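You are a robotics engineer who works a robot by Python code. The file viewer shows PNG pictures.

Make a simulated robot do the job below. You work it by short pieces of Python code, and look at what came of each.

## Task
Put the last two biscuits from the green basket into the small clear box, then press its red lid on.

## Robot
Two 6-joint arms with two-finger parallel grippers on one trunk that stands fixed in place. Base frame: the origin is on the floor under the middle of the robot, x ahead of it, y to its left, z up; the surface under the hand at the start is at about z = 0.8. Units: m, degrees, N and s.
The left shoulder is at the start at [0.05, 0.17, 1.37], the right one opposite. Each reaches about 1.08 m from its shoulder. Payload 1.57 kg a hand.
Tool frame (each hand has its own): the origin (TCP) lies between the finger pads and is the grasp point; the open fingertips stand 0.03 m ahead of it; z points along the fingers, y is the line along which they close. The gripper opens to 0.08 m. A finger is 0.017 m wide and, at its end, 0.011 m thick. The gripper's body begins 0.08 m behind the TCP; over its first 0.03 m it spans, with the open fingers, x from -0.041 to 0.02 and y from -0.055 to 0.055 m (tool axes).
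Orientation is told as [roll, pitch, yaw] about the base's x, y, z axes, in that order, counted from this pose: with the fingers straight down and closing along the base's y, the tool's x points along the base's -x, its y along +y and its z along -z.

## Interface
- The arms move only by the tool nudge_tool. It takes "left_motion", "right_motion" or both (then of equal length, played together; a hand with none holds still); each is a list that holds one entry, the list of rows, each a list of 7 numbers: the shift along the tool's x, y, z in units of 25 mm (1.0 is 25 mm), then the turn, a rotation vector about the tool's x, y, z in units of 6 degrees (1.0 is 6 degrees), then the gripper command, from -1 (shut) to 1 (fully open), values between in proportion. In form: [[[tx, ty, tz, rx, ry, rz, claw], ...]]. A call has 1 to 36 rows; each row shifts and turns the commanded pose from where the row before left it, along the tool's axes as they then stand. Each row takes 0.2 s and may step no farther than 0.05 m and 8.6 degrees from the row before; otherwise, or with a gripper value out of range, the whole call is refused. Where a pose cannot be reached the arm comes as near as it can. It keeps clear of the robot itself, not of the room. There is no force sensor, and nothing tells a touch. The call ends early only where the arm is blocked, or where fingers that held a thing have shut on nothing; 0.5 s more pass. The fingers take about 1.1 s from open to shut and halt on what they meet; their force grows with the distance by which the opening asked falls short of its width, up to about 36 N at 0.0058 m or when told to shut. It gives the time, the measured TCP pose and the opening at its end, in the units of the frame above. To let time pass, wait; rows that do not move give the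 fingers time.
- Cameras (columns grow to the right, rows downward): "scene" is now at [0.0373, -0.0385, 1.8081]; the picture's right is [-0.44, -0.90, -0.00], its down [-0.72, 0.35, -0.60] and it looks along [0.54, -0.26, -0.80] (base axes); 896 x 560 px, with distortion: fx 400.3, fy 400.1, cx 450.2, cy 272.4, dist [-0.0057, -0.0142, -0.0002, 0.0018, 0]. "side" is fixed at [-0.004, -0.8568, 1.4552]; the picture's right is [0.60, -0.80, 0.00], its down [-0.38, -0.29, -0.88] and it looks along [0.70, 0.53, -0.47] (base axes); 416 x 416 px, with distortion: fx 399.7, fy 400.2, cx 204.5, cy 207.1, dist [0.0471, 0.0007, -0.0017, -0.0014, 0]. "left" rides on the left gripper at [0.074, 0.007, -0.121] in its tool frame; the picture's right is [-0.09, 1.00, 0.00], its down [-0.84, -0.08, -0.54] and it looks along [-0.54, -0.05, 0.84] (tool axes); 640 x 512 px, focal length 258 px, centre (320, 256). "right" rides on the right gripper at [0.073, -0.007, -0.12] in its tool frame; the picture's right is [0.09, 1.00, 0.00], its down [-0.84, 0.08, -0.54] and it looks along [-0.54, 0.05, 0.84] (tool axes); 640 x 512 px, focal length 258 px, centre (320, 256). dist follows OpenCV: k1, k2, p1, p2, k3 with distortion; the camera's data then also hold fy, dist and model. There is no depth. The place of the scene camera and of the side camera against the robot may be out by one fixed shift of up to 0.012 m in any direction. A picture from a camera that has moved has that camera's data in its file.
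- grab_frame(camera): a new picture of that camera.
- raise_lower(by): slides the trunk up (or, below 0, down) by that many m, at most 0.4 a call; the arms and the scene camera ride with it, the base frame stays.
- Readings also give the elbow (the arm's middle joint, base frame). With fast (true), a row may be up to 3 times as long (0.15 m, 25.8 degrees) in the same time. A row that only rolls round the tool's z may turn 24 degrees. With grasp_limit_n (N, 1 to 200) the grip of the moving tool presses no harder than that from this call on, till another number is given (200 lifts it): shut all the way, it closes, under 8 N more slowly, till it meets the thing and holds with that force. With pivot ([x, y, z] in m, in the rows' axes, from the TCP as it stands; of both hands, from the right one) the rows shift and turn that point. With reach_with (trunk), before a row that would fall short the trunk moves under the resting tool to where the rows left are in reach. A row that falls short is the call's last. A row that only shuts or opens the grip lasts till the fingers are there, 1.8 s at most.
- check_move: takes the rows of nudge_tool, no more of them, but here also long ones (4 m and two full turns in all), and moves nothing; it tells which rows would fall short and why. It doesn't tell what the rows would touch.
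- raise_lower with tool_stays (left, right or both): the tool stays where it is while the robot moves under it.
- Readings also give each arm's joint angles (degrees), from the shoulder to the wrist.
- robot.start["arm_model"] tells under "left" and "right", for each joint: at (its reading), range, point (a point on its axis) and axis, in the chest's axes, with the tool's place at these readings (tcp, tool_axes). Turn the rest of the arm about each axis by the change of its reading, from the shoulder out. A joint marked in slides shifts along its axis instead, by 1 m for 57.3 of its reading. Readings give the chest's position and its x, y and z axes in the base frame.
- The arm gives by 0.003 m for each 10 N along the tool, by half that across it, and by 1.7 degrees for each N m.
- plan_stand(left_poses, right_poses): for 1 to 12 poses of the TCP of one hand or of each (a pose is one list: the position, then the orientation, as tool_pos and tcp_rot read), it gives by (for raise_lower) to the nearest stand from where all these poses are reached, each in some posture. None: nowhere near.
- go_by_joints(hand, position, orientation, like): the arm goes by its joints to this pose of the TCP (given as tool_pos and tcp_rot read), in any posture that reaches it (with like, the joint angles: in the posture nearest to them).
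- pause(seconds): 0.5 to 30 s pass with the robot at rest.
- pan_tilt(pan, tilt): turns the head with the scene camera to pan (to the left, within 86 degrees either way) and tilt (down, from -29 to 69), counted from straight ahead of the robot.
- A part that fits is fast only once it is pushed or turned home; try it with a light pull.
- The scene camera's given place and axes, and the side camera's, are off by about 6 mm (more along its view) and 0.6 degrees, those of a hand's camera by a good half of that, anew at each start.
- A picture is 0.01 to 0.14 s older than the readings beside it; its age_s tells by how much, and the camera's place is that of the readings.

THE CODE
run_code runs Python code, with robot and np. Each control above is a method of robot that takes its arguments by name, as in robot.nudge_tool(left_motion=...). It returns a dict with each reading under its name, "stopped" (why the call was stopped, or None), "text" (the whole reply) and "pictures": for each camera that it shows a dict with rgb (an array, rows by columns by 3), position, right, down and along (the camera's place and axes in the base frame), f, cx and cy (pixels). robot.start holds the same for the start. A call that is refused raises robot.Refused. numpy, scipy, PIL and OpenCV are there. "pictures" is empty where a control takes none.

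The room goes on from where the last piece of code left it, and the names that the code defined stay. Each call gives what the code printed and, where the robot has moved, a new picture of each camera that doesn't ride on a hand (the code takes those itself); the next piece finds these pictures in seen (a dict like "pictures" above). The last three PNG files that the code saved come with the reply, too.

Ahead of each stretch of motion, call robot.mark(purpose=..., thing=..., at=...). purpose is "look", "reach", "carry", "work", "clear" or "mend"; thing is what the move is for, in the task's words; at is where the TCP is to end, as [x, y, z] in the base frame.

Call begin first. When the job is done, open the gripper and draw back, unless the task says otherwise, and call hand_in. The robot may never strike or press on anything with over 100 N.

Request:
begin()

```text
The code runs in /workdir/runs/start0.
time: 0.0
left_tool_pos: [0.7932, 0.1691, 1.1491]
left_tcp_rot: [0.0, 0.0, 0.1]
left_width: 0.08
left_joint angles: [0.0, 0.0, 9.3, 10.3, 0.0, -90.0, 0.0]
left_elbow: [0.6918, 0.1707, 1.3723]
right_tool_pos: [0.5522, -0.5844, 1.1477]
right_tcp_rot: [0.0, 0.1, 0.0]
right_width: 0.0801
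right_joint angles: [39.5, 0.0, 6.6, 7.8, 0.0, -90.0, -39.5]
right_elbow: [0.4725, -0.5207, 1.3694]
trunk travel left (down, up): [-0.875, 0.095]
chest position: [0.0007, -0.0006, 1.3701]
chest axes: [[1.0, 0.0, -0.0006], [0.0, 1.0, 0.0006], [0.0006, -0.0006, 1.0]]
head pan, tilt: [-26.1, 53.0]
at 0 s; pictures: scene, side
```

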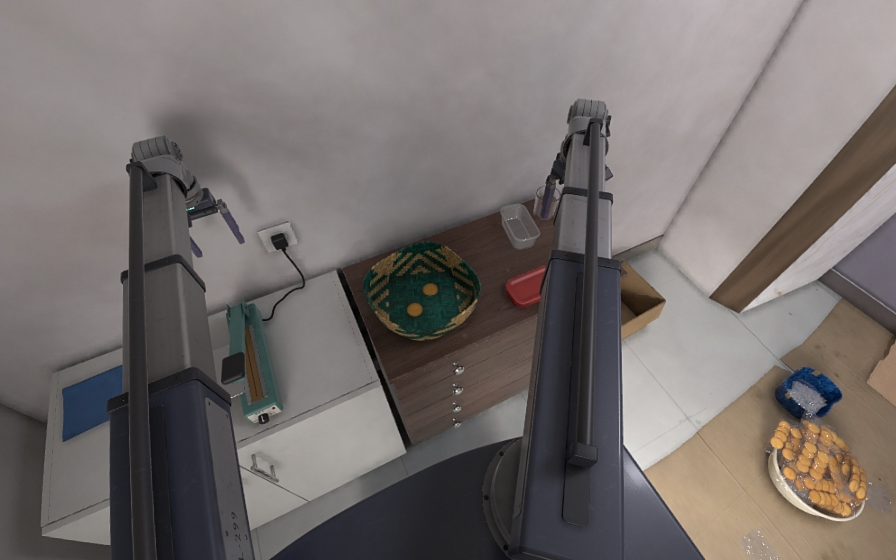

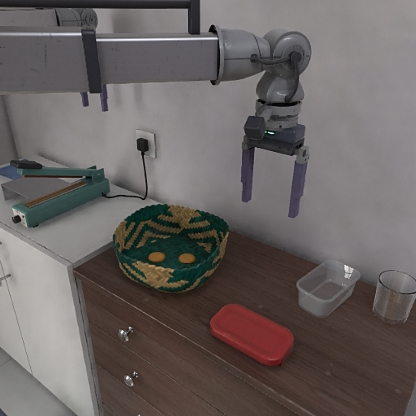

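```python
from PIL import Image
import cv2, json
print(robot.start.keys())
print(robot.start['text'])
print(json.dumps(robot.start['arm_model'],default=str))
P={}
for c in ['scene','side','right','left']:
    r=robot.grab_frame(camera=c)
    p=r['pictures'][c]; P[c]=p
    print(c,{k:v for k,v in p.items() if k!='rgb'})
def save(name,img,box=None,s=1):
    im=Image.fromarray(np.asarray(img).astype(np.uint8))
    if box: im=im.crop(box)
    if s!=1: im=im.resize((int(im.width*s),int(im.height*s)),Image.BICUBIC)
    im.save(name)
save('a.png',P['scene']['rgb'],(340,170,620,370),4)
save('b.png',P['side']['rgb'],(90,180,416,400),4)
save('c.png',P['right']['rgb'],None,2)
```

```text
dict_keys(['stopped', 'text', 'time', 'left_tool_pos', 'left_tcp_rot', 'left_width', 'left_joint angles', 'left_elbow', 'right_tool_pos', 'right_tcp_rot', 'right_width', 'right_joint angles', 'right_elbow', 'trunk travel left (down, up)', 'chest position', 'chest axes', 'head pan, tilt', 'pictures', 'arm_model'])
time: 0.0
left_tool_pos: [0.7932, 0.1691, 1.1491]
left_tcp_rot: [0.0, 0.0, 0.1]
left_width: 0.08
left_joint angles: [0.0, 0.0, 9.3, 10.3, 0.0, -90.0, 0.0]
left_elbow: [0.6918, 0.1707, 1.3723]
right_tool_pos: [0.5522, -0.5844, 1.1477]
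right_tcp_rot: [0.0, 0.1, 0.0]
right_width: 0.0801
right_joint angles: [39.5, 0.0, 6.6, 7.8, 0.0, -90.0, -39.5]
right_elbow: [0.4725, -0.5207, 1.3694]
trunk travel left (down, up): [-0.875, 0.095]
chest position: [0.0007, -0.0006, 1.3701]
chest axes: [[1.0, 0.0, -0.0006], [0.0, 1.0, 0.0006], [0.0006, -0.0006, 1.0]]
head pan, tilt: [-26.1, 53.0]
{"left": {"at": [0.0, 0.0, 9.29, 10.33, 0.0, -90.0, 0.0], "range": [[-107.0, 107.0], [0.0, 0.0], [0.0, 14.0], [0.0, 14.0], [-164.0, 164.0], [-115.0, 115.0], [-172.0, 172.0]], "point": [[0.0492, 0.1707, -0.1094], [0.0492, 0.1708, 0.0006], [0.4914, 0.1708, 0.0009], [0.6917, 0.1708, 0.001], [0.6917, 0.1708, 0.001], [0.7917, 0.1708, 0.0011], [0.7917, 0.1708, -0.0639]], "axis": [[-0.0006, 0.0006, 1.0], [0.0, 0.0, 0.0], [1.0, 0.0, 0.0006], [1.0, 0.0, 0.0006], [-1.0, 0.0, -0.0006], [0.0, -1.0, 0.0005], [-0.0006, 0.0005, 1.0]], "slides": [false, false, true, true, false, false, false], "tcp": [0.7918, 0.1707, -0.2189], "tool_axes": [[-1.0, 0.0, -0.0006], [0.0, 1.0, -0.0005], [0.0006, -0.0005, -1.0]]}, "right": {"at": [39.55, 0.0, 6.56, 7.79, 0.0, -90.0, -39.54], "range": [[-107.0, 107.0], [0.0, 0.0], [0.0, 14.0], [0.0, 14.0], [-164.0, 164.0], [-115.0, 115.0], [-172.0, 172.0]], "point": [[0.0492, -0.1693, -0.1092], [0.0492, -0.1692, 0.0008], [0.3533, -0.4203, 0.0011], [0.4736, -0.5197, 0.0013], [0.4736, -0.5197, 0.0013], [0.5507, -0.5833, 0.0014], [0.5507, -0.5834, -0.0636]], "axis": [[0.0006, -0.0006, -1.0], [0.0, 0.0, 0.0], [0.7711, -0.6367, 0.0009], [0.7711, -0.6367, 0.0009], [0.7711, -0.6367, 0.0009], [-0.6367, -0.7711, 0.0001], [0.0006, -0.0006, -1.0]], "slides": [false, false, true, true, false, false, false], "tcp": [0.5508, -0.5835, -0.2186], "tool_axes": [[-1.0, 0.0001, -0.0006], [0.0001, 1.0, -0.0006], [0.0006, -0.0006, -1.0]]}}
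scene {'position': array([ 0.0373, -0.0385,  1.8081]), 'right': array([-4.405e-01, -8.978e-01, -2.000e-04]), 'down': array([-0.7176,  0.3522, -0.6009]), 'along': array([ 0.5395, -0.2645, -0.7993]), 'f': 400.3, 'cx': 450.2, 'cy': 272.4, 'fy': 400.1, 'dist': array([-0.0057, -0.0142, -0.0002,  0.0018,  0.    ]), 'model': 'radial', 'age_s': 0.126}
side {'position': array([-0.004 , -0.8568,  1.4552]), 'right': array([ 0.6035, -0.7974,  0.    ]), 'down': array([-0.3785, -0.2865, -0.8802]), 'along': array([ 0.7018,  0.5312, -0.4747]), 'f': 399.7, 'cx': 204.5, 'cy': 207.1, 'fy': 400.2, 'dist': array([ 0.0471,  0.0007, -0.0017, -0.0014,  0.    ]), 'model': 'radial', 'age_s': 0.127}
right {'position': array([ 0.479 , -0.5918,  1.27  ]), 'right': array([-9.400e-02,  9.956e-01,  5.000e-04]), 'down': array([0.8373, 0.0788, 0.5411]), 'along': array([ 0.5386,  0.0513, -0.841 ]), 'f': 257.5, 'cx': 320.0, 'cy': 256.0, 'age_s': 0.112}
left {'position': array([0.7206, 0.1767, 1.2697]), 'right': array([9.210e-02, 9.957e-01, 7.000e-04]), 'down': array([ 0.8373, -0.0778,  0.5412]), 'along': array([ 0.5389, -0.0493, -0.841 ]), 'f': 257.5, 'cx': 320.0, 'cy': 256.0, 'age_s': 0.121}
at 0 s; pictures: a.png, b.png, c.png
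```

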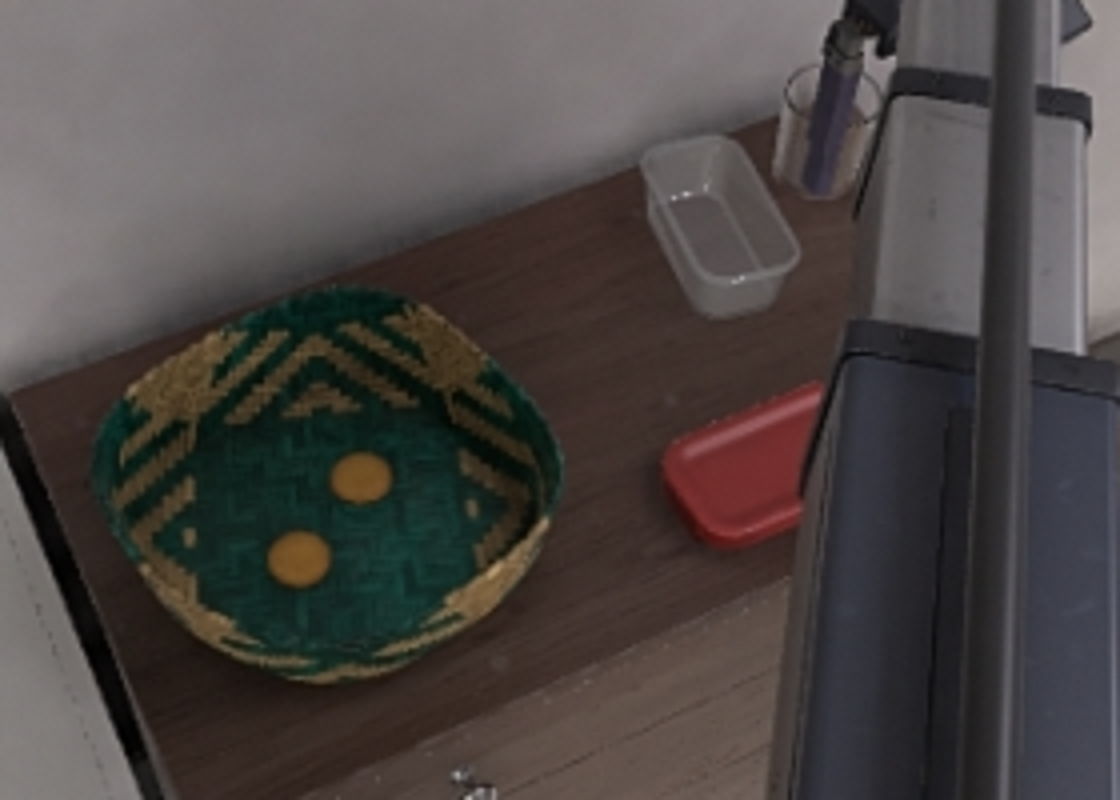

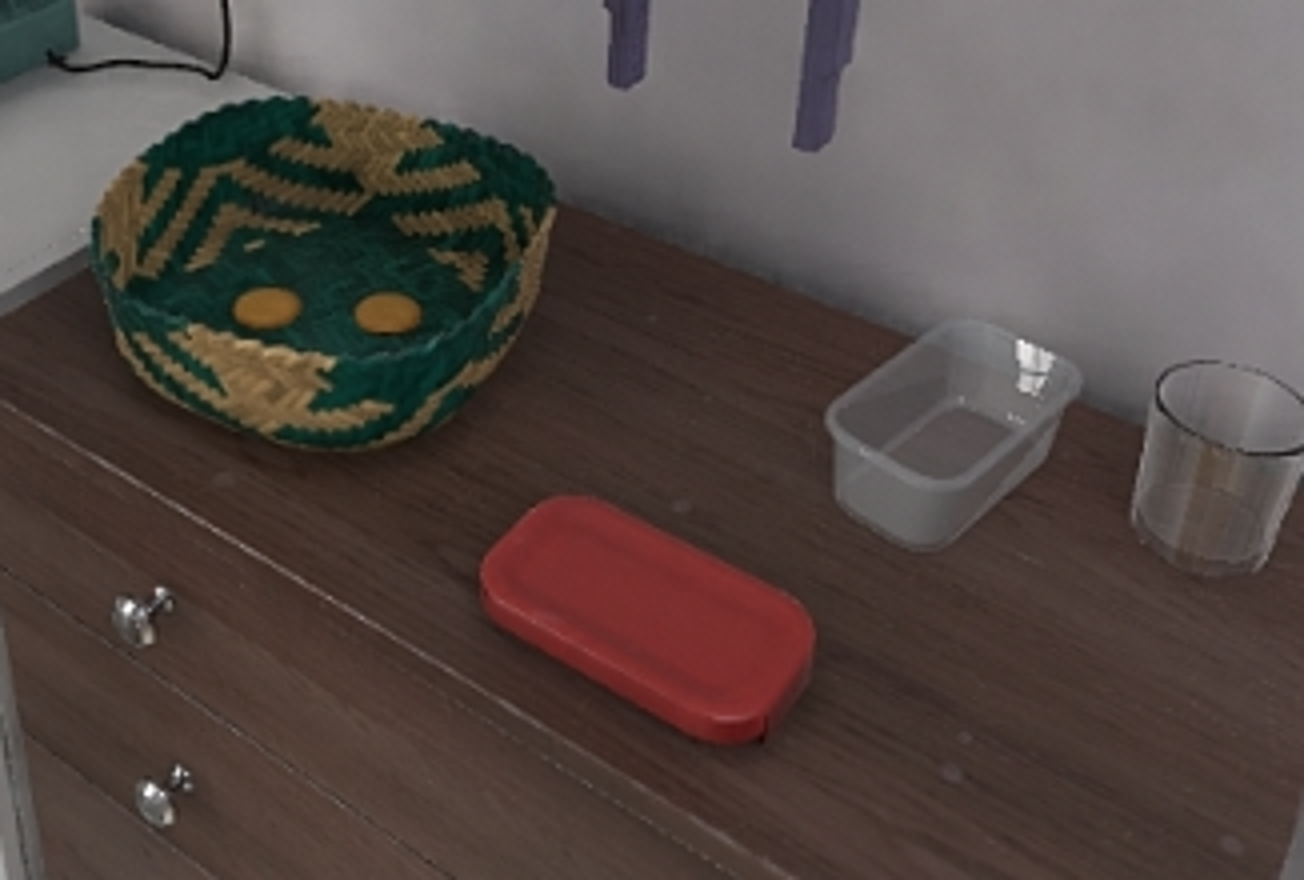

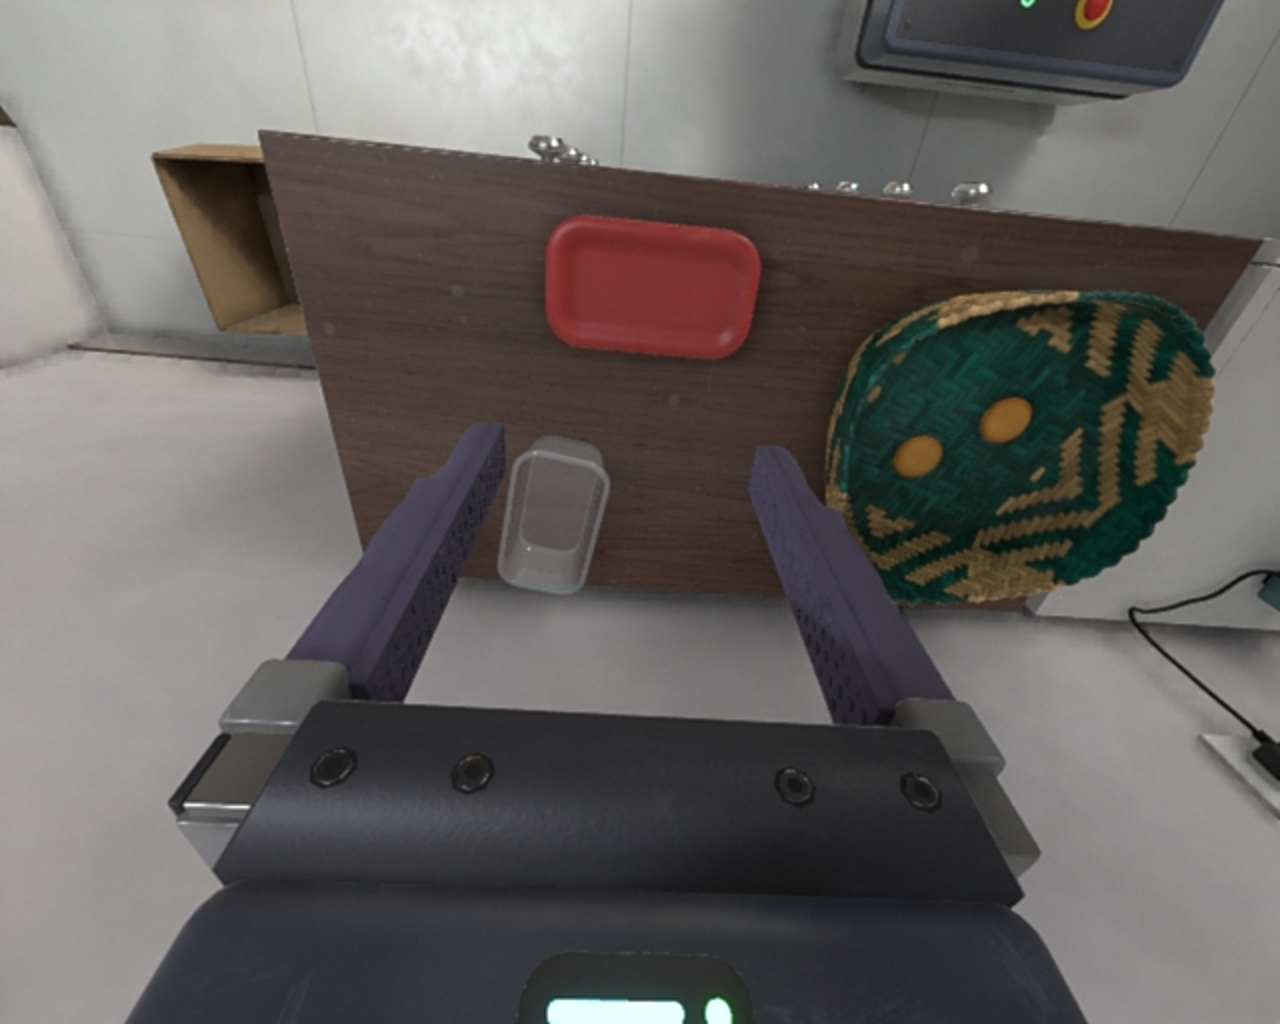

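```python
from scipy.spatial.transform import Rotation as Rot
def ray(p,uv):
    uv=np.array(uv,float)
    K=np.array([[p['f'],0,p['cx']],[0,p.get('fy',p['f']),p['cy']],[0,0,1]])
    d=np.array(p.get('dist',np.zeros(5)),float)
    n=cv2.undistortPoints(uv.reshape(1,1,2),K,d).ravel()
    v=n[0]*np.array(p['right'])+n[1]*np.array(p['down'])+np.array(p['along'])
    return np.array(p['position']),v/np.linalg.norm(v)
def proj(p,X):
    X=np.atleast_2d(np.array(X,float))-p['position']
    R=np.array([p['right'],p['down'],p['along']])
    K=np.array([[p['f'],0,p['cx']],[0,p.get('fy',p['f']),p['cy']],[0,0,1]])
    d=np.array(p.get('dist',np.zeros(5)),float)
    uv,_=cv2.projectPoints((X@R.T).reshape(-1,1,3),np.zeros(3),np.zeros(3),K,d)
    return uv.reshape(-1,2)
def onz(p,uv,z):
    o,v=ray(p,uv); return o+v*(z-o[2])/v[2]
def tri(obs):
    A=np.zeros((3,3));b=np.zeros(3);rs=[ray(p,uv) for p,uv in obs]
    for o,v in rs:
        M=np.eye(3)-np.outer(v,v);A+=M;b+=M@o
    X=np.linalg.solve(A,b)
    return X,[round(float(np.linalg.norm(np.cross(X-o,v))),4) for o,v in rs]
np.set_printoptions(precision=4,suppress=True)
sc=lambda x,y:(P['scene'],(340+x/4-.5,170+y/4-.5))
sd=lambda x,y:(P['side'],(90+x/4-.5,180+y/4-.5))
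rt=lambda x,y:(P['right'],(x/2-.5,y/2-.5))
for n,o in dict(b1=[sc(361,477),sd(388,311),rt(918,456)],b2=[sc(299,558),sd(267,307),rt(1005,420)],spot=[sc(671,399),sd(682,506),rt(674,400)],spot2=[sc(497,664),sd(222,479),rt(969,254)],spot3=[sd(951,772),rt(458,290)],spot4=[sd(1232,845),rt(329,328)]).items():
    print(n,tri(o))
save('a.png',P['left']['rgb'],None,2)
save('b.png',P['right']['rgb'],(230,90,400,310),5)
save('c.png',P['scene']['rgb'],(30,180,420,560),3)
for rows in [[[0,0,2,0,0,0,1]],[[0,0,12,0,0,0,1]]]:
    print(robot.check_move(right_motion=[rows])['text'])
```

```text
b1 (array([ 0.6804, -0.2864,  0.8132]), [0.0012, 0.0095, 0.0104])
b2 (array([ 0.6364, -0.216 ,  0.8108]), [0.0006, 0.0102, 0.0106])
spot (array([ 0.6438, -0.5369,  0.8097]), [0.0017, 0.0069, 0.0084])
spot2 (array([ 0.5005, -0.3082,  0.8029]), [0.0008, 0.0109, 0.0113])
spot3 (array([ 0.564 , -0.7295,  0.8122]), [0.0065, 0.0065])
spot4 (array([ 0.6054, -0.8434,  0.8114]), [0.0057, 0.0057])
right hand would fall short: row 1 (row 1: the arm can't take that pose from this posture; short by 0.05 m and 0.0 degrees; the last pose is in reach with the trunk moved by -0.05 m; with reach_with the robot looks for a place from which the rows are in reach)
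right hand would fall short: row 1 (row 1: the arm can't take that pose from this posture; short by 0.3 m and 0.0 degrees; the last pose is in reach with the trunk moved by -0.3 m; with reach_with the robot looks for a place from which the rows are in reach)
at 0 s; pictures: scene, side, a.png, b.png, c.png
```

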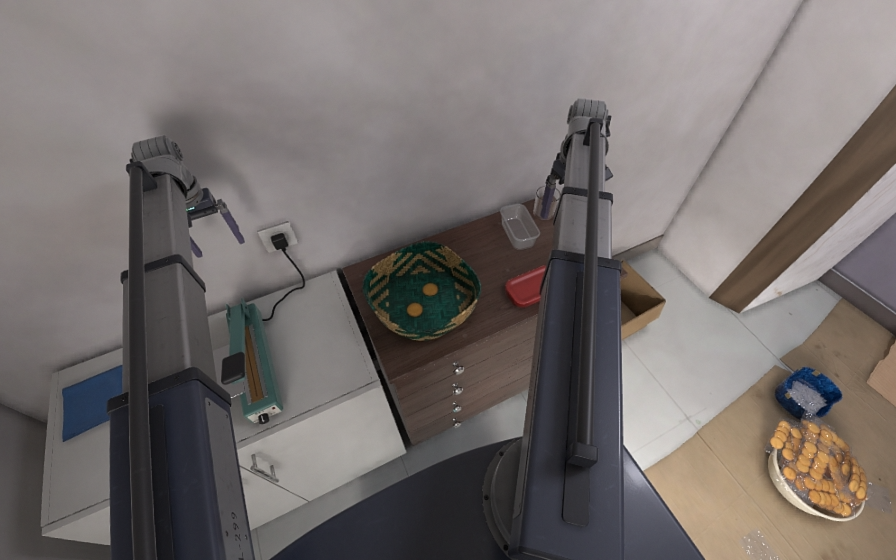

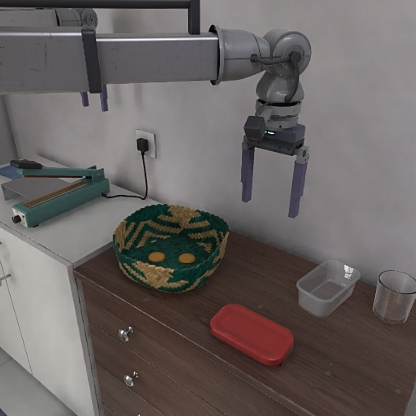

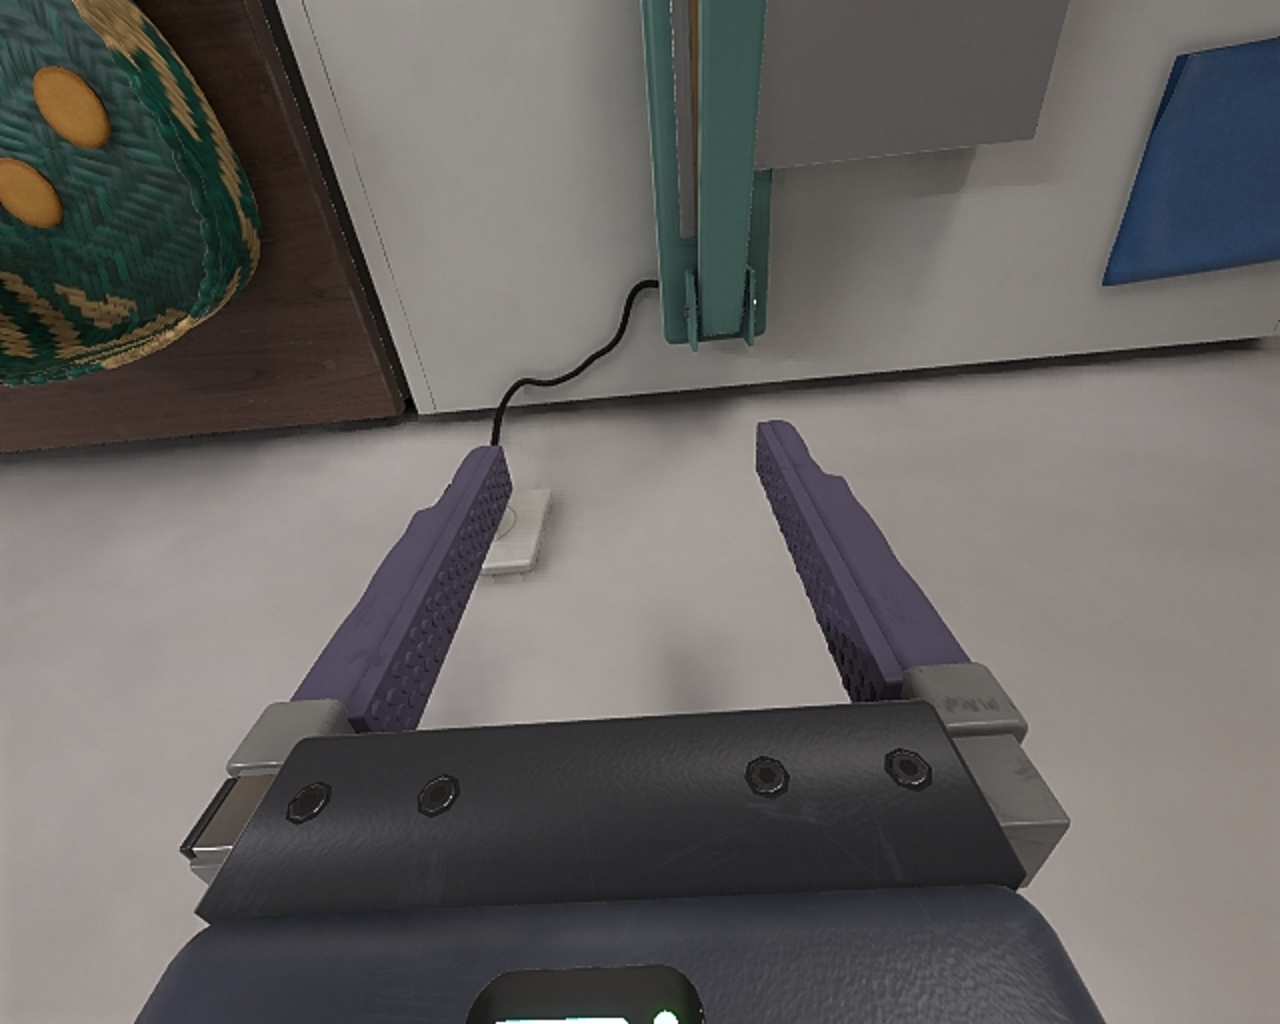

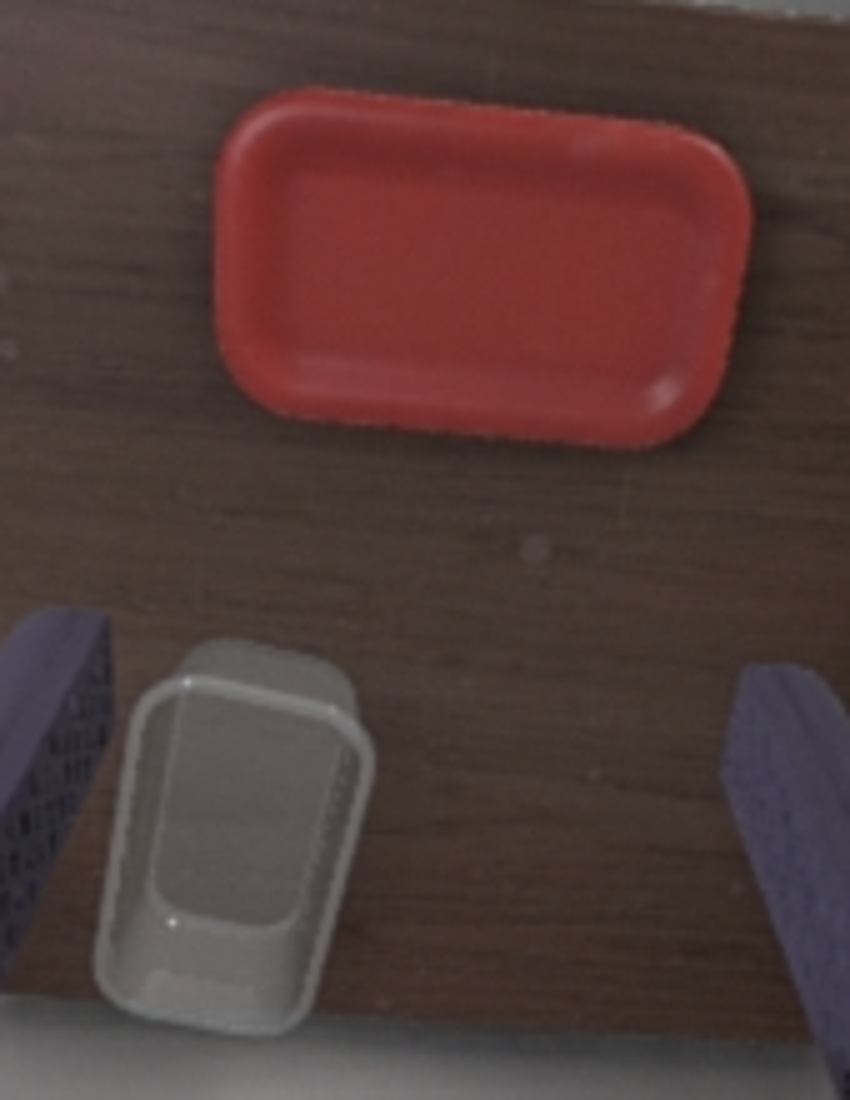

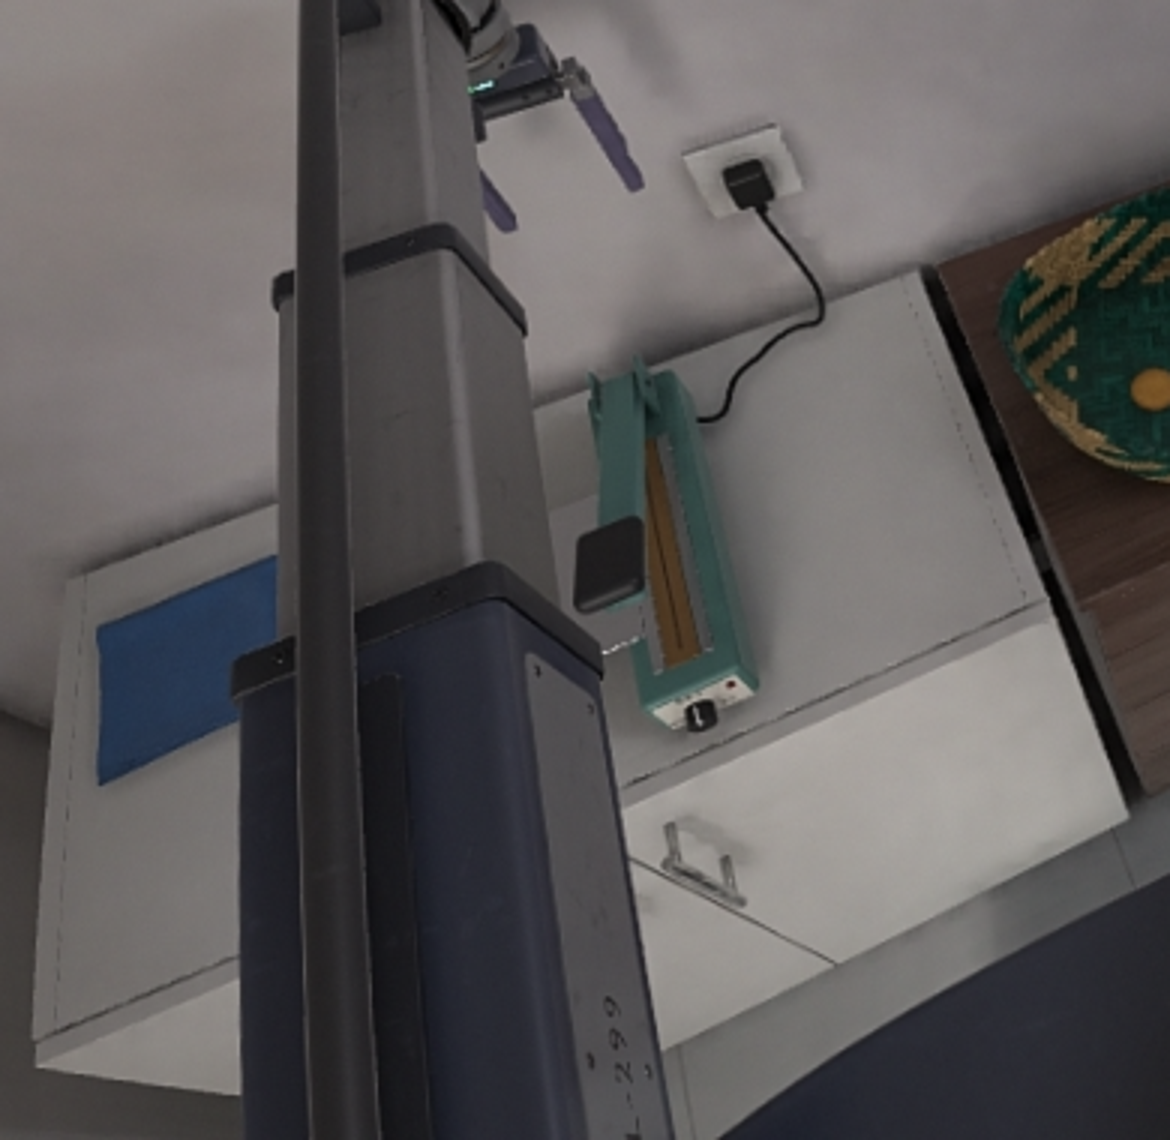

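```python
lf=lambda x,y:(P['left'],(x/2-.5,y/2-.5))
print('b1',tri([rt(918,456),lf(24,192)]),'b2',tri([rt(1005,420),lf(72,108)]))
print('b1',tri([sc(361,477),rt(918,456),lf(24,192)]),'b2',tri([sc(299,558),rt(1005,420),lf(72,108)]))
def avg(c,n=6):
    ps=[robot.grab_frame(camera=c)['pictures'][c] for _ in range(n)]
    p=dict(ps[-1]); p['rgb']=np.mean([q['rgb'].astype(float) for q in ps],0).round().astype(np.uint8); return p
def ortho(p,z,xr,yr,res=0.0005,grid=0.02):
    # picture: up = +x, left = +y
    xs=np.arange(xr[1],xr[0],-res); ys=np.arange(yr[1],yr[0],-res)
    Y,X=np.meshgrid(ys,xs)
    W=np.stack([X.ravel(),Y.ravel(),np.full(X.size,z)],1)
    C=(W-p['position'])@np.array([p['right'],p['down'],p['along']]).T
    x=C[:,0]/C[:,2];y=C[:,1]/C[:,2]
    if 'dist' in p:
        k1,k2,p1,p2,k3=p['dist'];r2=x*x+y*y;k=1+k1*r2+k2*r2*r2
        x,y=x*k+2*p1*x*y+p2*(r2+2*x*x),y*k+p1*(r2+2*y*y)+2*p2*x*y
    u=(x*p['f']+p['cx']).reshape(X.shape).astype(np.float32);v=(y*p.get('fy',p['f'])+p['cy']).reshape(X.shape).astype(np.float32)
    im=cv2.remap(p['rgb'],u,v,cv2.INTER_CUBIC).copy()
    if grid:
        o=im.copy()
        for gx in np.arange(np.ceil(xr[0]/grid)*grid,xr[1],grid):
            r=int(round((xr[1]-gx)/res));cv2.line(o,(0,r),(im.shape[1],r),(255,255,0),1);cv2.putText(im,'%.2f'%gx,(0,r-2),0,0.4,(255,255,0));cv2.putText(o,'%.2f'%gx,(0,r-2),0,0.4,(255,255,0))
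        for gy in np.arange(np.ceil(yr[0]/grid)*grid,yr[1],grid):
            c=int(round((yr[1]-gy)/res));cv2.line(o,(c,0),(c,im.shape[0]),(255,255,0),1);cv2.putText(im,'%.2f'%gy,(c,10),0,0.33,(255,255,0));cv2.putText(o,'%.2f'%gy,(c,10),0,0.33,(255,255,0))
        im=cv2.addWeighted(im,0.8,o,0.2,0)
    return im
save('a.png',ortho(P['right'],0.82,(0.44,0.88),(-0.82,-0.40),0.0004))
save('b.png',ortho(P['side'],0.82,(0.44,0.88),(-0.82,-0.40),0.0004))
save('c.png',P['side']['rgb'],(200,290,310,380),10)
for d in [0.1,0.4,0.8,1.2,-0.4]:
    print(d,robot.check_move(right_motion=[[[0,0,d,0,0,0,1]]])['text'])
s2=lambda x,y:(P['scene'],(30+x/3-.5,180+y/3-.5))
print('handle',tri([s2(608,562),(P['side'],(27,163))]))
print('white corner',tri([s2(1047,598),(P['side'],(72,263))]))
print('white back corner',tri([s2(918,268),lf(419,414)]))
print('white left front',onz(*s2(34,1043),0.83),onz(*s2(68,578),0.83))
```

```text
b1 (array([ 0.6835, -0.2934,  0.8051]), [0.0004, 0.0004]) b2 (array([ 0.6389, -0.2235,  0.8034]), [0.0003, 0.0003])
b1 (array([ 0.6845, -0.2905,  0.8051]), [0.0036, 0.0026, 0.0022]) b2 (array([ 0.6399, -0.2204,  0.8035]), [0.0038, 0.0026, 0.0025])
0.1 every row is in reach
0.4 right hand would fall short: row 1 (row 1: the arm can't take that pose from this posture; short by 0.01 m and 0.0 degrees; no clear posture reaches the last pose from here; with reach_with the robot looks for a place from which the rows are in reach)
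0.8 right hand would fall short: row 1 (row 1: the arm can't take that pose from this posture; short by 0.02 m and 0.0 degrees; no clear posture reaches the last pose from here; with reach_with the robot looks for a place from which the rows are in reach)
1.2 right hand would fall short: row 1 (row 1: the arm can't take that pose from this posture; short by 0.03 m and 0.0 degrees; no clear posture reaches the last pose from here; with reach_with the robot looks for a place from which the rows are in reach)
-0.4 right hand would fall short: row 1 (row 1: the arm can't take that pose from this posture; short by 0.01 m and 0.0 degrees; no clear posture reaches the last pose from here; with reach_with the robot looks for a place from which the rows are in reach)
handle (array([0.5617, 0.2274, 1.0038]), [0.0025, 0.0025])
white corner (array([ 0.4795, -0.0482,  0.8149]), [0.0003, 0.0003])
white back corner (array([ 0.8867, -0.051 ,  0.8053]), [0.0001, 0.0001])
white left front [0.4716 0.7275 0.83  ] [0.865  0.7269 0.83  ]
at 0 s; pictures: scene, side, a.png, b.png, c.png
```

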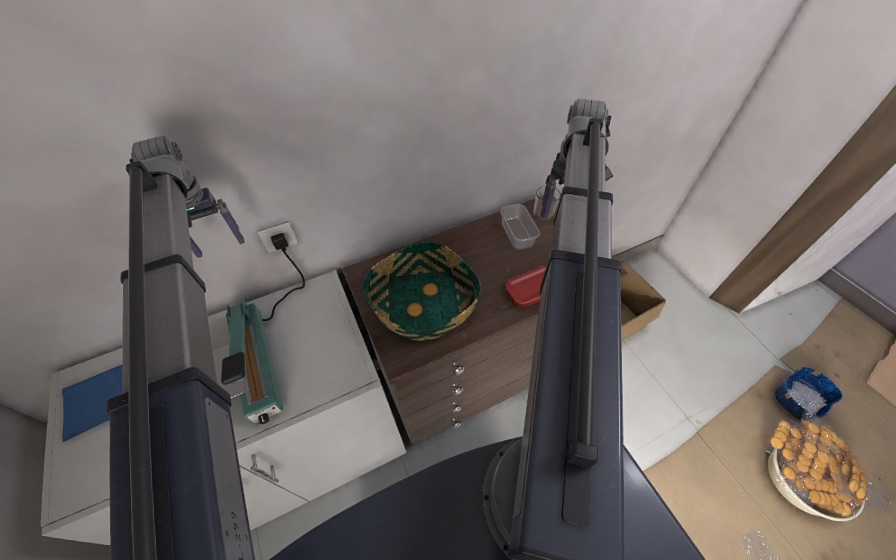

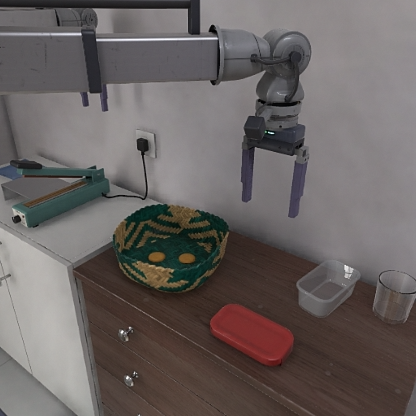

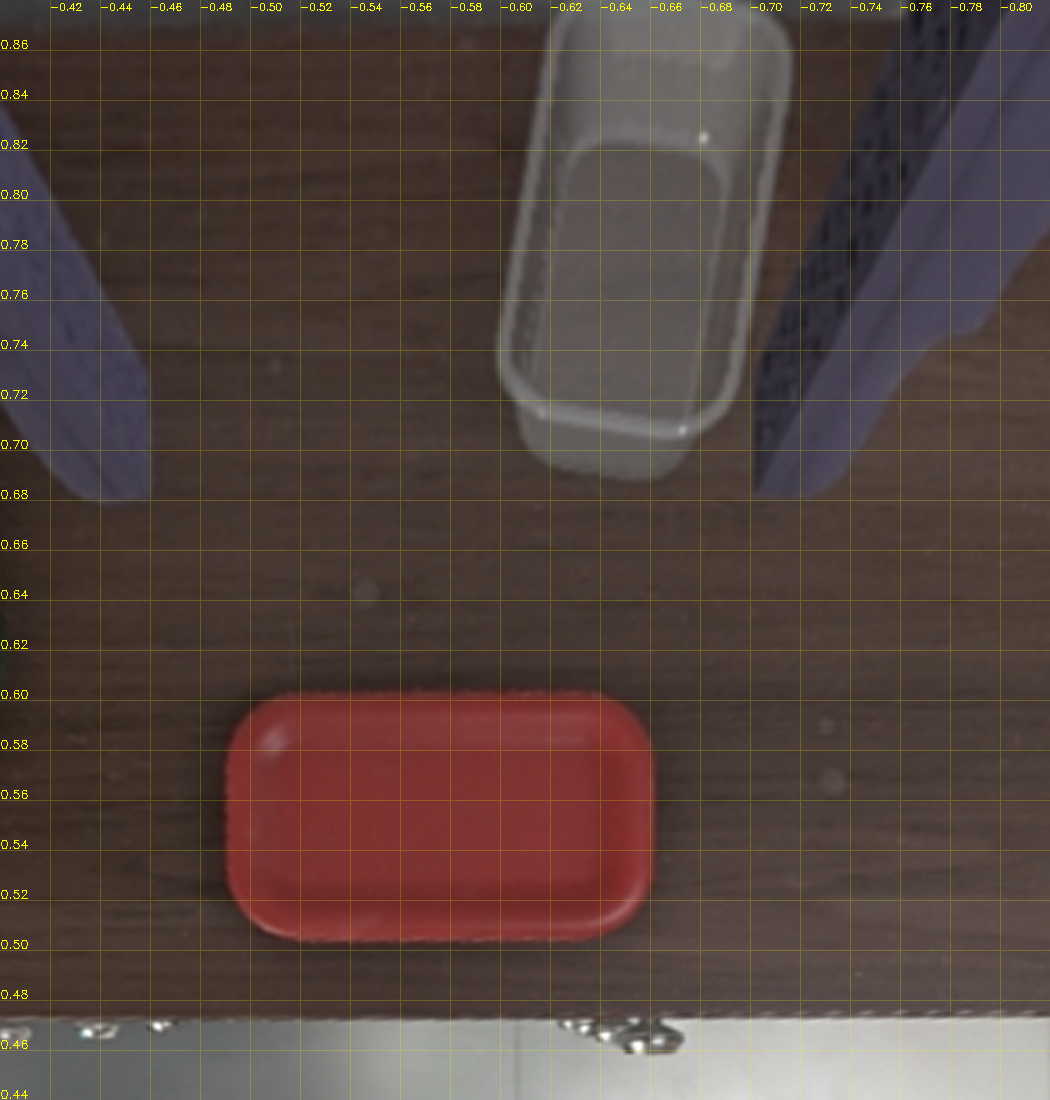

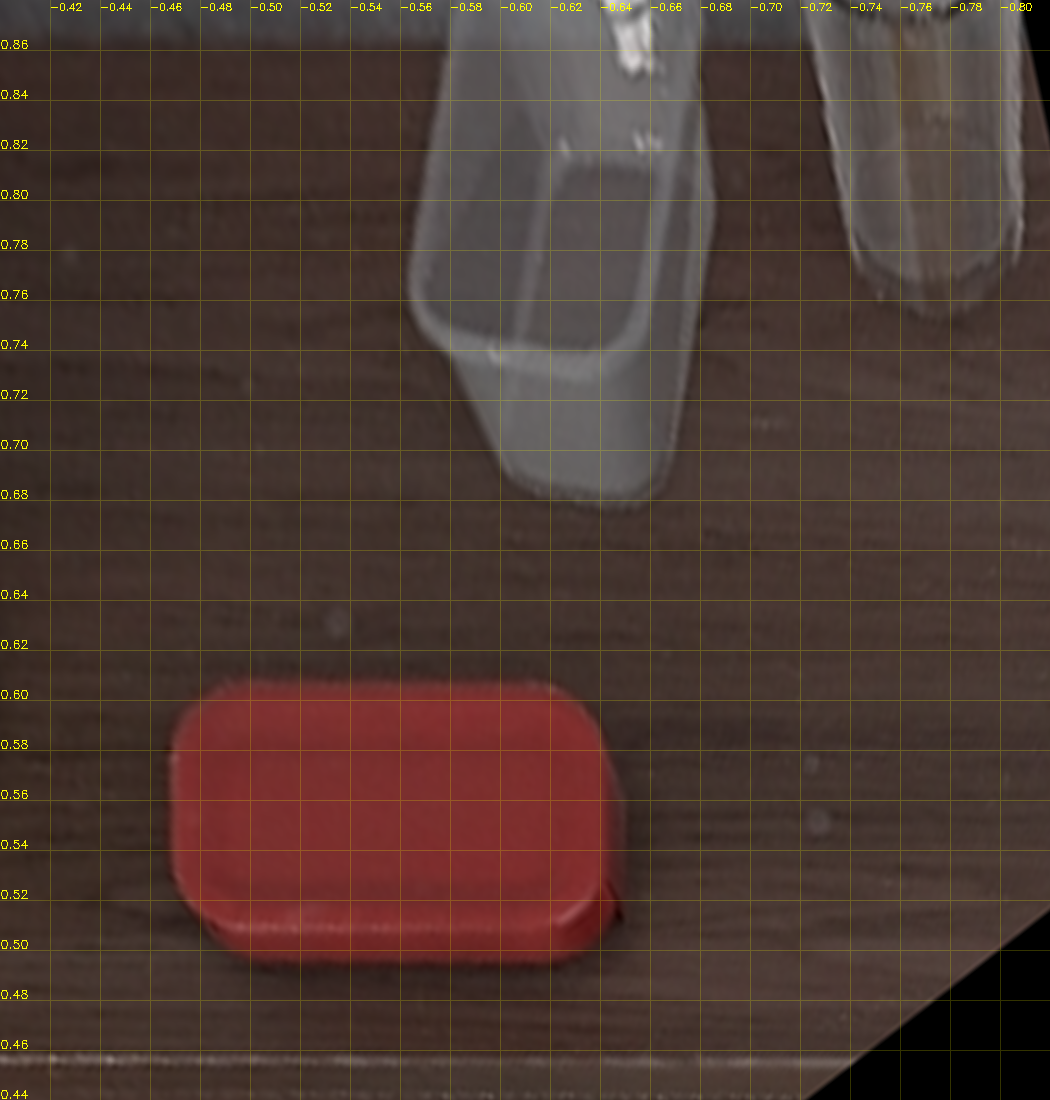

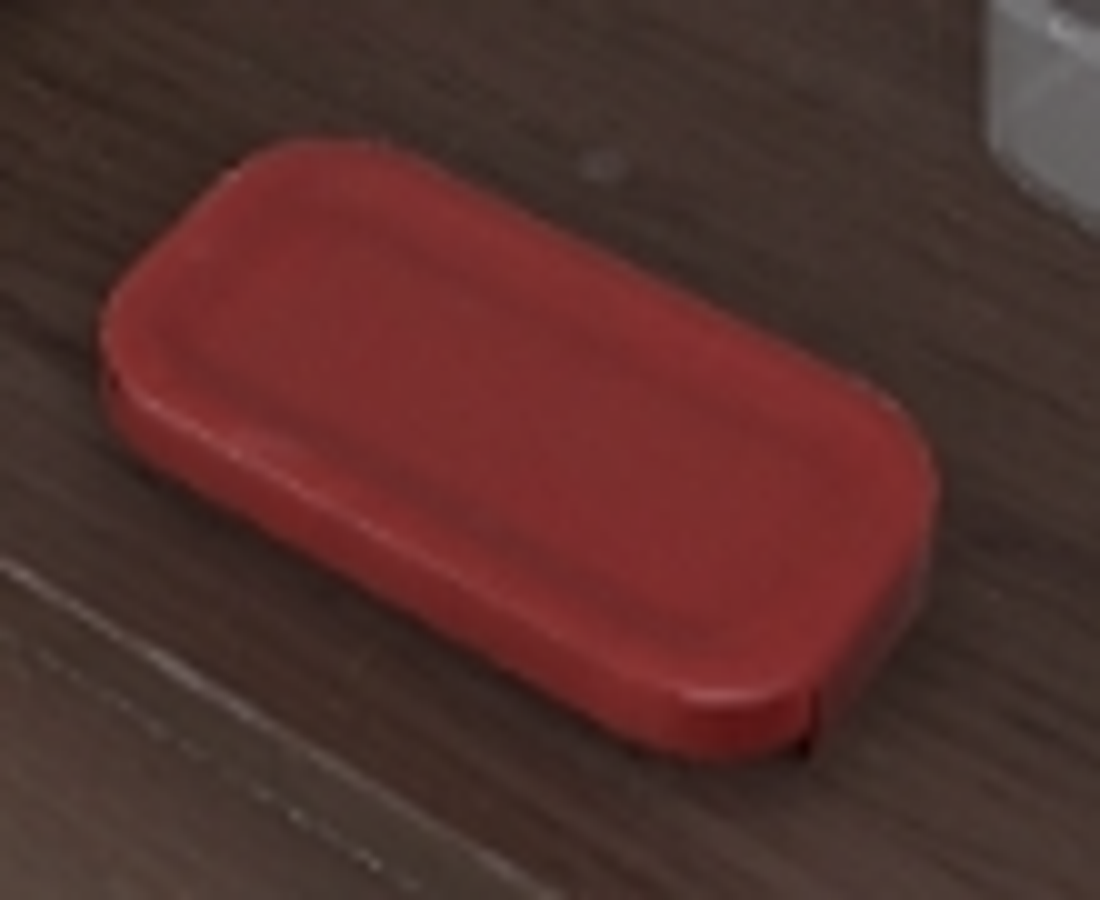

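```python
A0={c:avg(c,8) for c in ['scene','side','right','left']}
print(np.abs(A0['right']['rgb'].astype(float)-P['right']['rgb']).mean())
R0=np.diag([-1.,1,-1])
def Rof(rpy): return Rot.from_euler('xyz',rpy,degrees=True).as_matrix()@R0
def rpy(R): return Rot.from_matrix(R@R0).as_euler('xyz',degrees=True)
def claw(w): return float(np.clip(w/0.04-1,-1,1))
def rows_from(p0,Ra,poses):
    rows=[];p=np.array(p0,float);R=Ra
    for q,Q,w in poses:
        t=R.T@(q-p)/0.025; r=Rot.from_matrix(R.T@Q).as_rotvec(degrees=True)/6
        rows.append([*map(float,t),*map(float,r),claw(w)]);p=q;R=Q
    return rows
def ease(n):
    t=np.arange(1,n+1)/n; return (1-np.cos(np.pi*t))/2
def line(p0,Ra,w0,p1,Rb,w1,n):
    rv=Rot.from_matrix(Rb@Ra.T).as_rotvec();p0=np.array(p0,float);p1=np.array(p1,float)
    return [(p0+(p1-p0)*s,Rot.from_rotvec(rv*s).as_matrix()@Ra,w0+(w1-w0)*s) for s in ease(n)]
S=robot.start
print(robot.grab_frame(camera='right').keys())
save('a.png',np.hstack([ortho(A0[c],0.805,(0.58,0.74),(-0.34,-0.18),0.0004) for c in ['right','left','scene']]))
save('b.png',np.hstack([ortho(A0[c],0.857,(0.64,0.88),(-0.74,-0.56),0.0004) for c in ['right','scene','side']]))
save('c.png',A0['side']['rgb'],(200,250,370,380),7)
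pl=np.array(S['left_tool_pos']);Rl=Rof(S['left_tcp_rot']);pr=np.array(S['right_tool_pos']);Rr=Rof(S['right_tcp_rot'])
L=rows_from(pl,Rl,line(pl,Rl,.08,[0.32,0.478,pl[2]],Rl,.08,20))
Rw=rows_from(pr,Rr,line(pr,Rr,.08,[0.6835,-0.293,pr[2]],Rof([0,0,-62]),.064,20))
print(robot.check_move(left_motion=[L],right_motion=[Rw])['text'])
```

```text
2.9688456217447916
dict_keys(['stopped', 'text', 'taken', 'pictures'])
every row is in reach
at 0 s; pictures: scene, side, a.png, b.png, c.png
```

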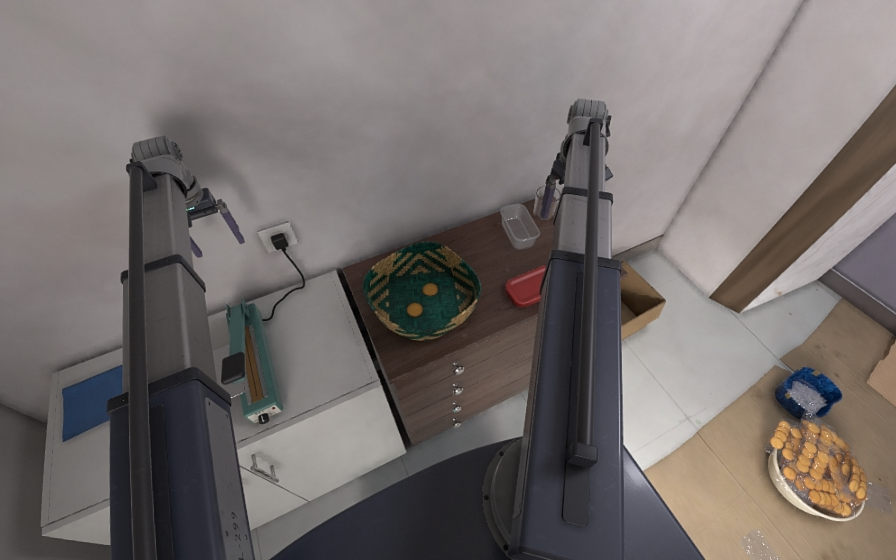

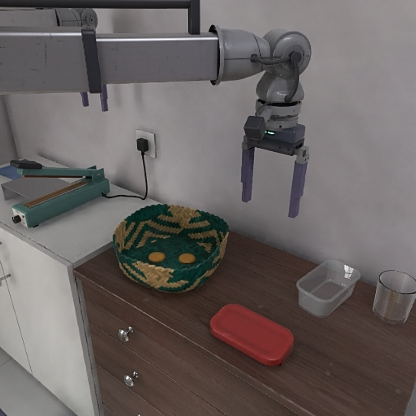

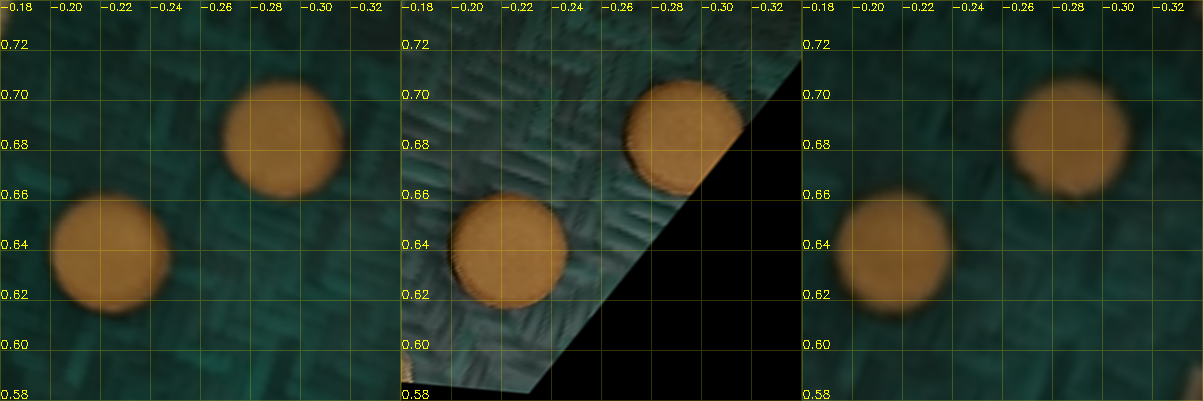

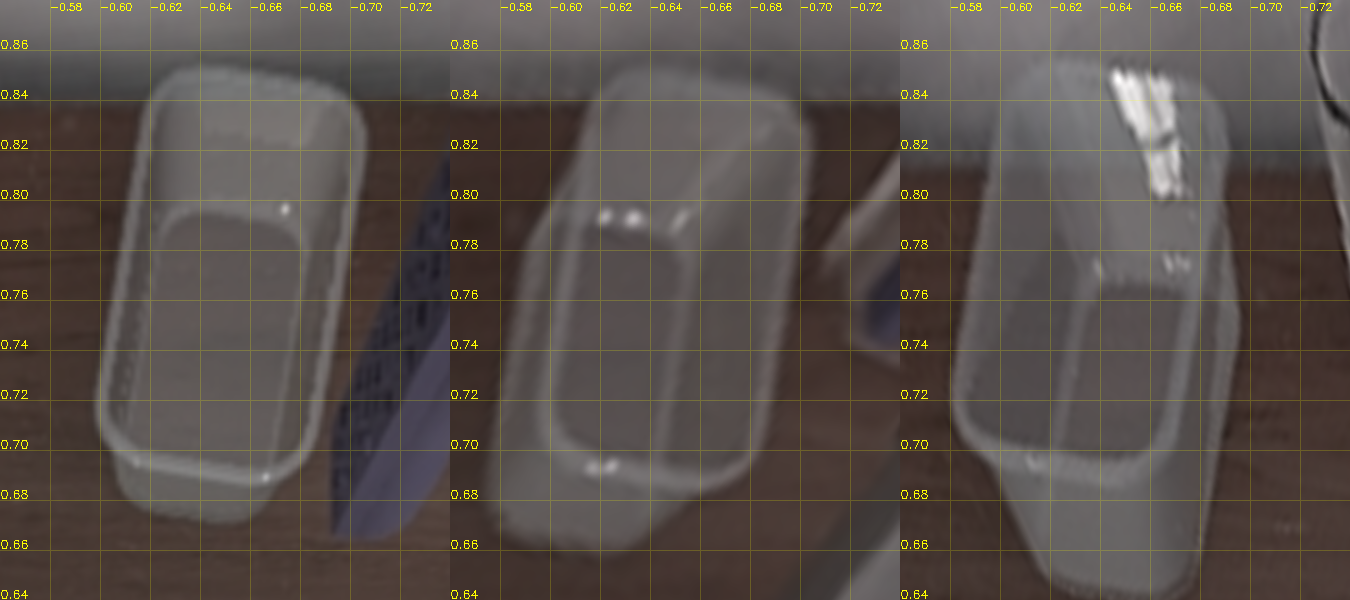

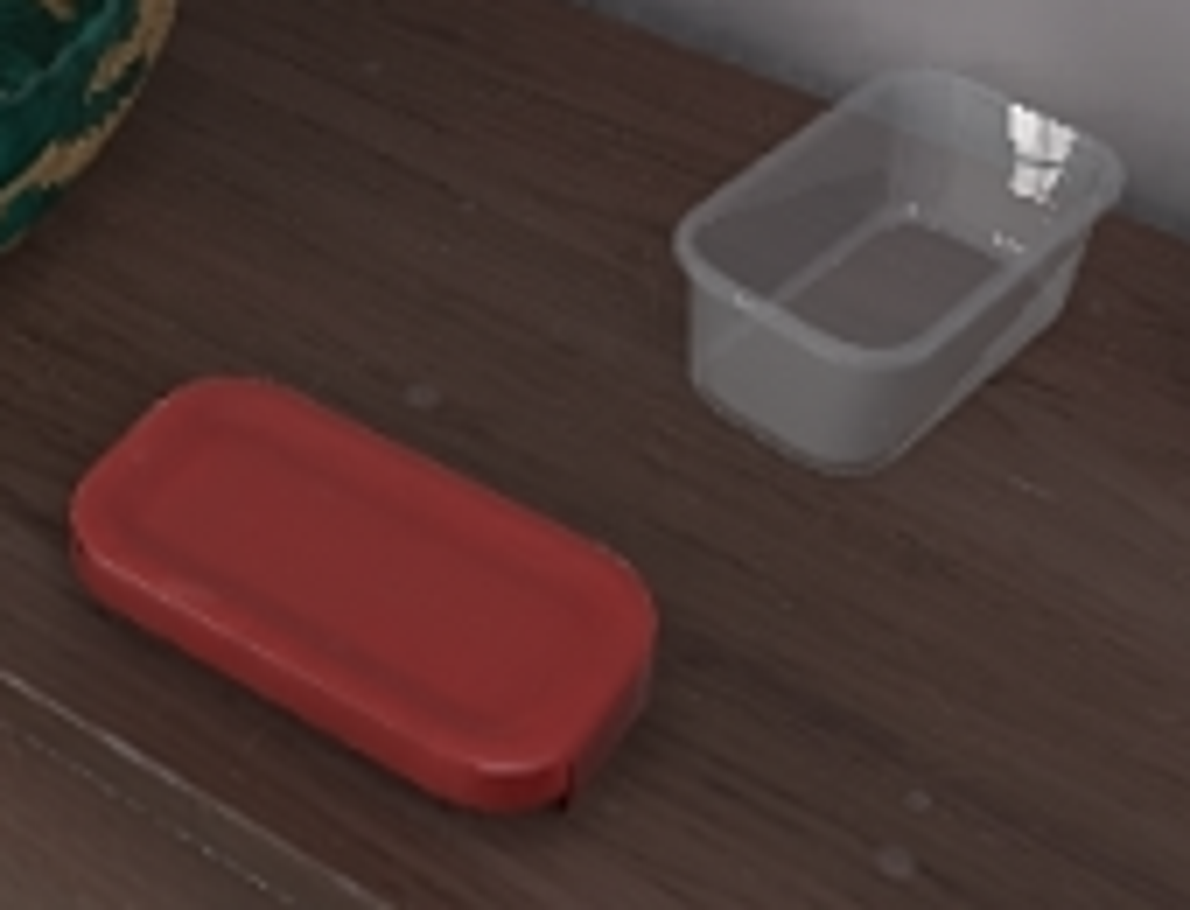

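```python
LOG=[]
def upd(r,show=True):
    global S
    S=r;LOG.append({k:v for k,v in r.items() if k!='pictures'})
    if show: print('stop',r['stopped'],'t',r['time'],'R',r['right_tool_pos'],r['right_tcp_rot'],r['right_width'],r['right_joint angles'],'chest',r['chest position'])
    return r
Rw=rows_from(pr,Rr,line(pr,Rr,.08,[0.6835,-0.293,pr[2]],Rof([0,0,-68]),.066,20))
robot.mark(purpose='reach',thing='first biscuit',at=[0.6835,-0.293,0.832])
r=upd(robot.nudge_tool(left_motion=[L],right_motion=[Rw]));print(r['text'])
A1={c:avg(c,6) for c in ['scene','side','right','left']}
save('a.png',A1['right']['rgb'],None,2);save('b.png',A1['left']['rgb'],None,1.5)
```

```text
stop None t 4.8 R [0.6828, -0.2926, 1.1493] [-0.1, -0.4, -67.8] 0.0652 [10.9, 0.0, 6.4, 7.6, -0.3, -89.9, 57.0] chest [0.0001, 0.0001, 1.3688]
time: 4.8
left_tool_pos: [0.3203, 0.4809, 1.1497]
left_tcp_rot: [0.0, 0.1, 0.1]
left_width: 0.08
left_joint angles: [49.0, 0.0, 0.1, 0.5, -0.1, -90.0, -49.0]
left_elbow: [0.2528, 0.4024, 1.372]
right_tool_pos: [0.6828, -0.2926, 1.1493]
right_tcp_rot: [-0.1, -0.4, -67.8]
right_width: 0.0652
right_joint angles: [10.9, 0.0, 6.4, 7.6, -0.3, -89.9, 57.0]
right_elbow: [0.5877, -0.2708, 1.3705]
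left joints allow a turn about the tool's z of: [120.0, -220.0]
right joints allow a turn about the tool's z of: [110.0, -230.0]
trunk travel left (down, up): [-0.875, 0.095]
chest position: [0.0001, 0.0001, 1.3688]
chest axes: [[1.0, 0.0, -0.0002], [0.0, 1.0, -0.0002], [0.0002, 0.0002, 1.0]]
head pan, tilt: [-26.1, 53.0]
at 5 s; pictures: scene, side, a.png, b.png
```

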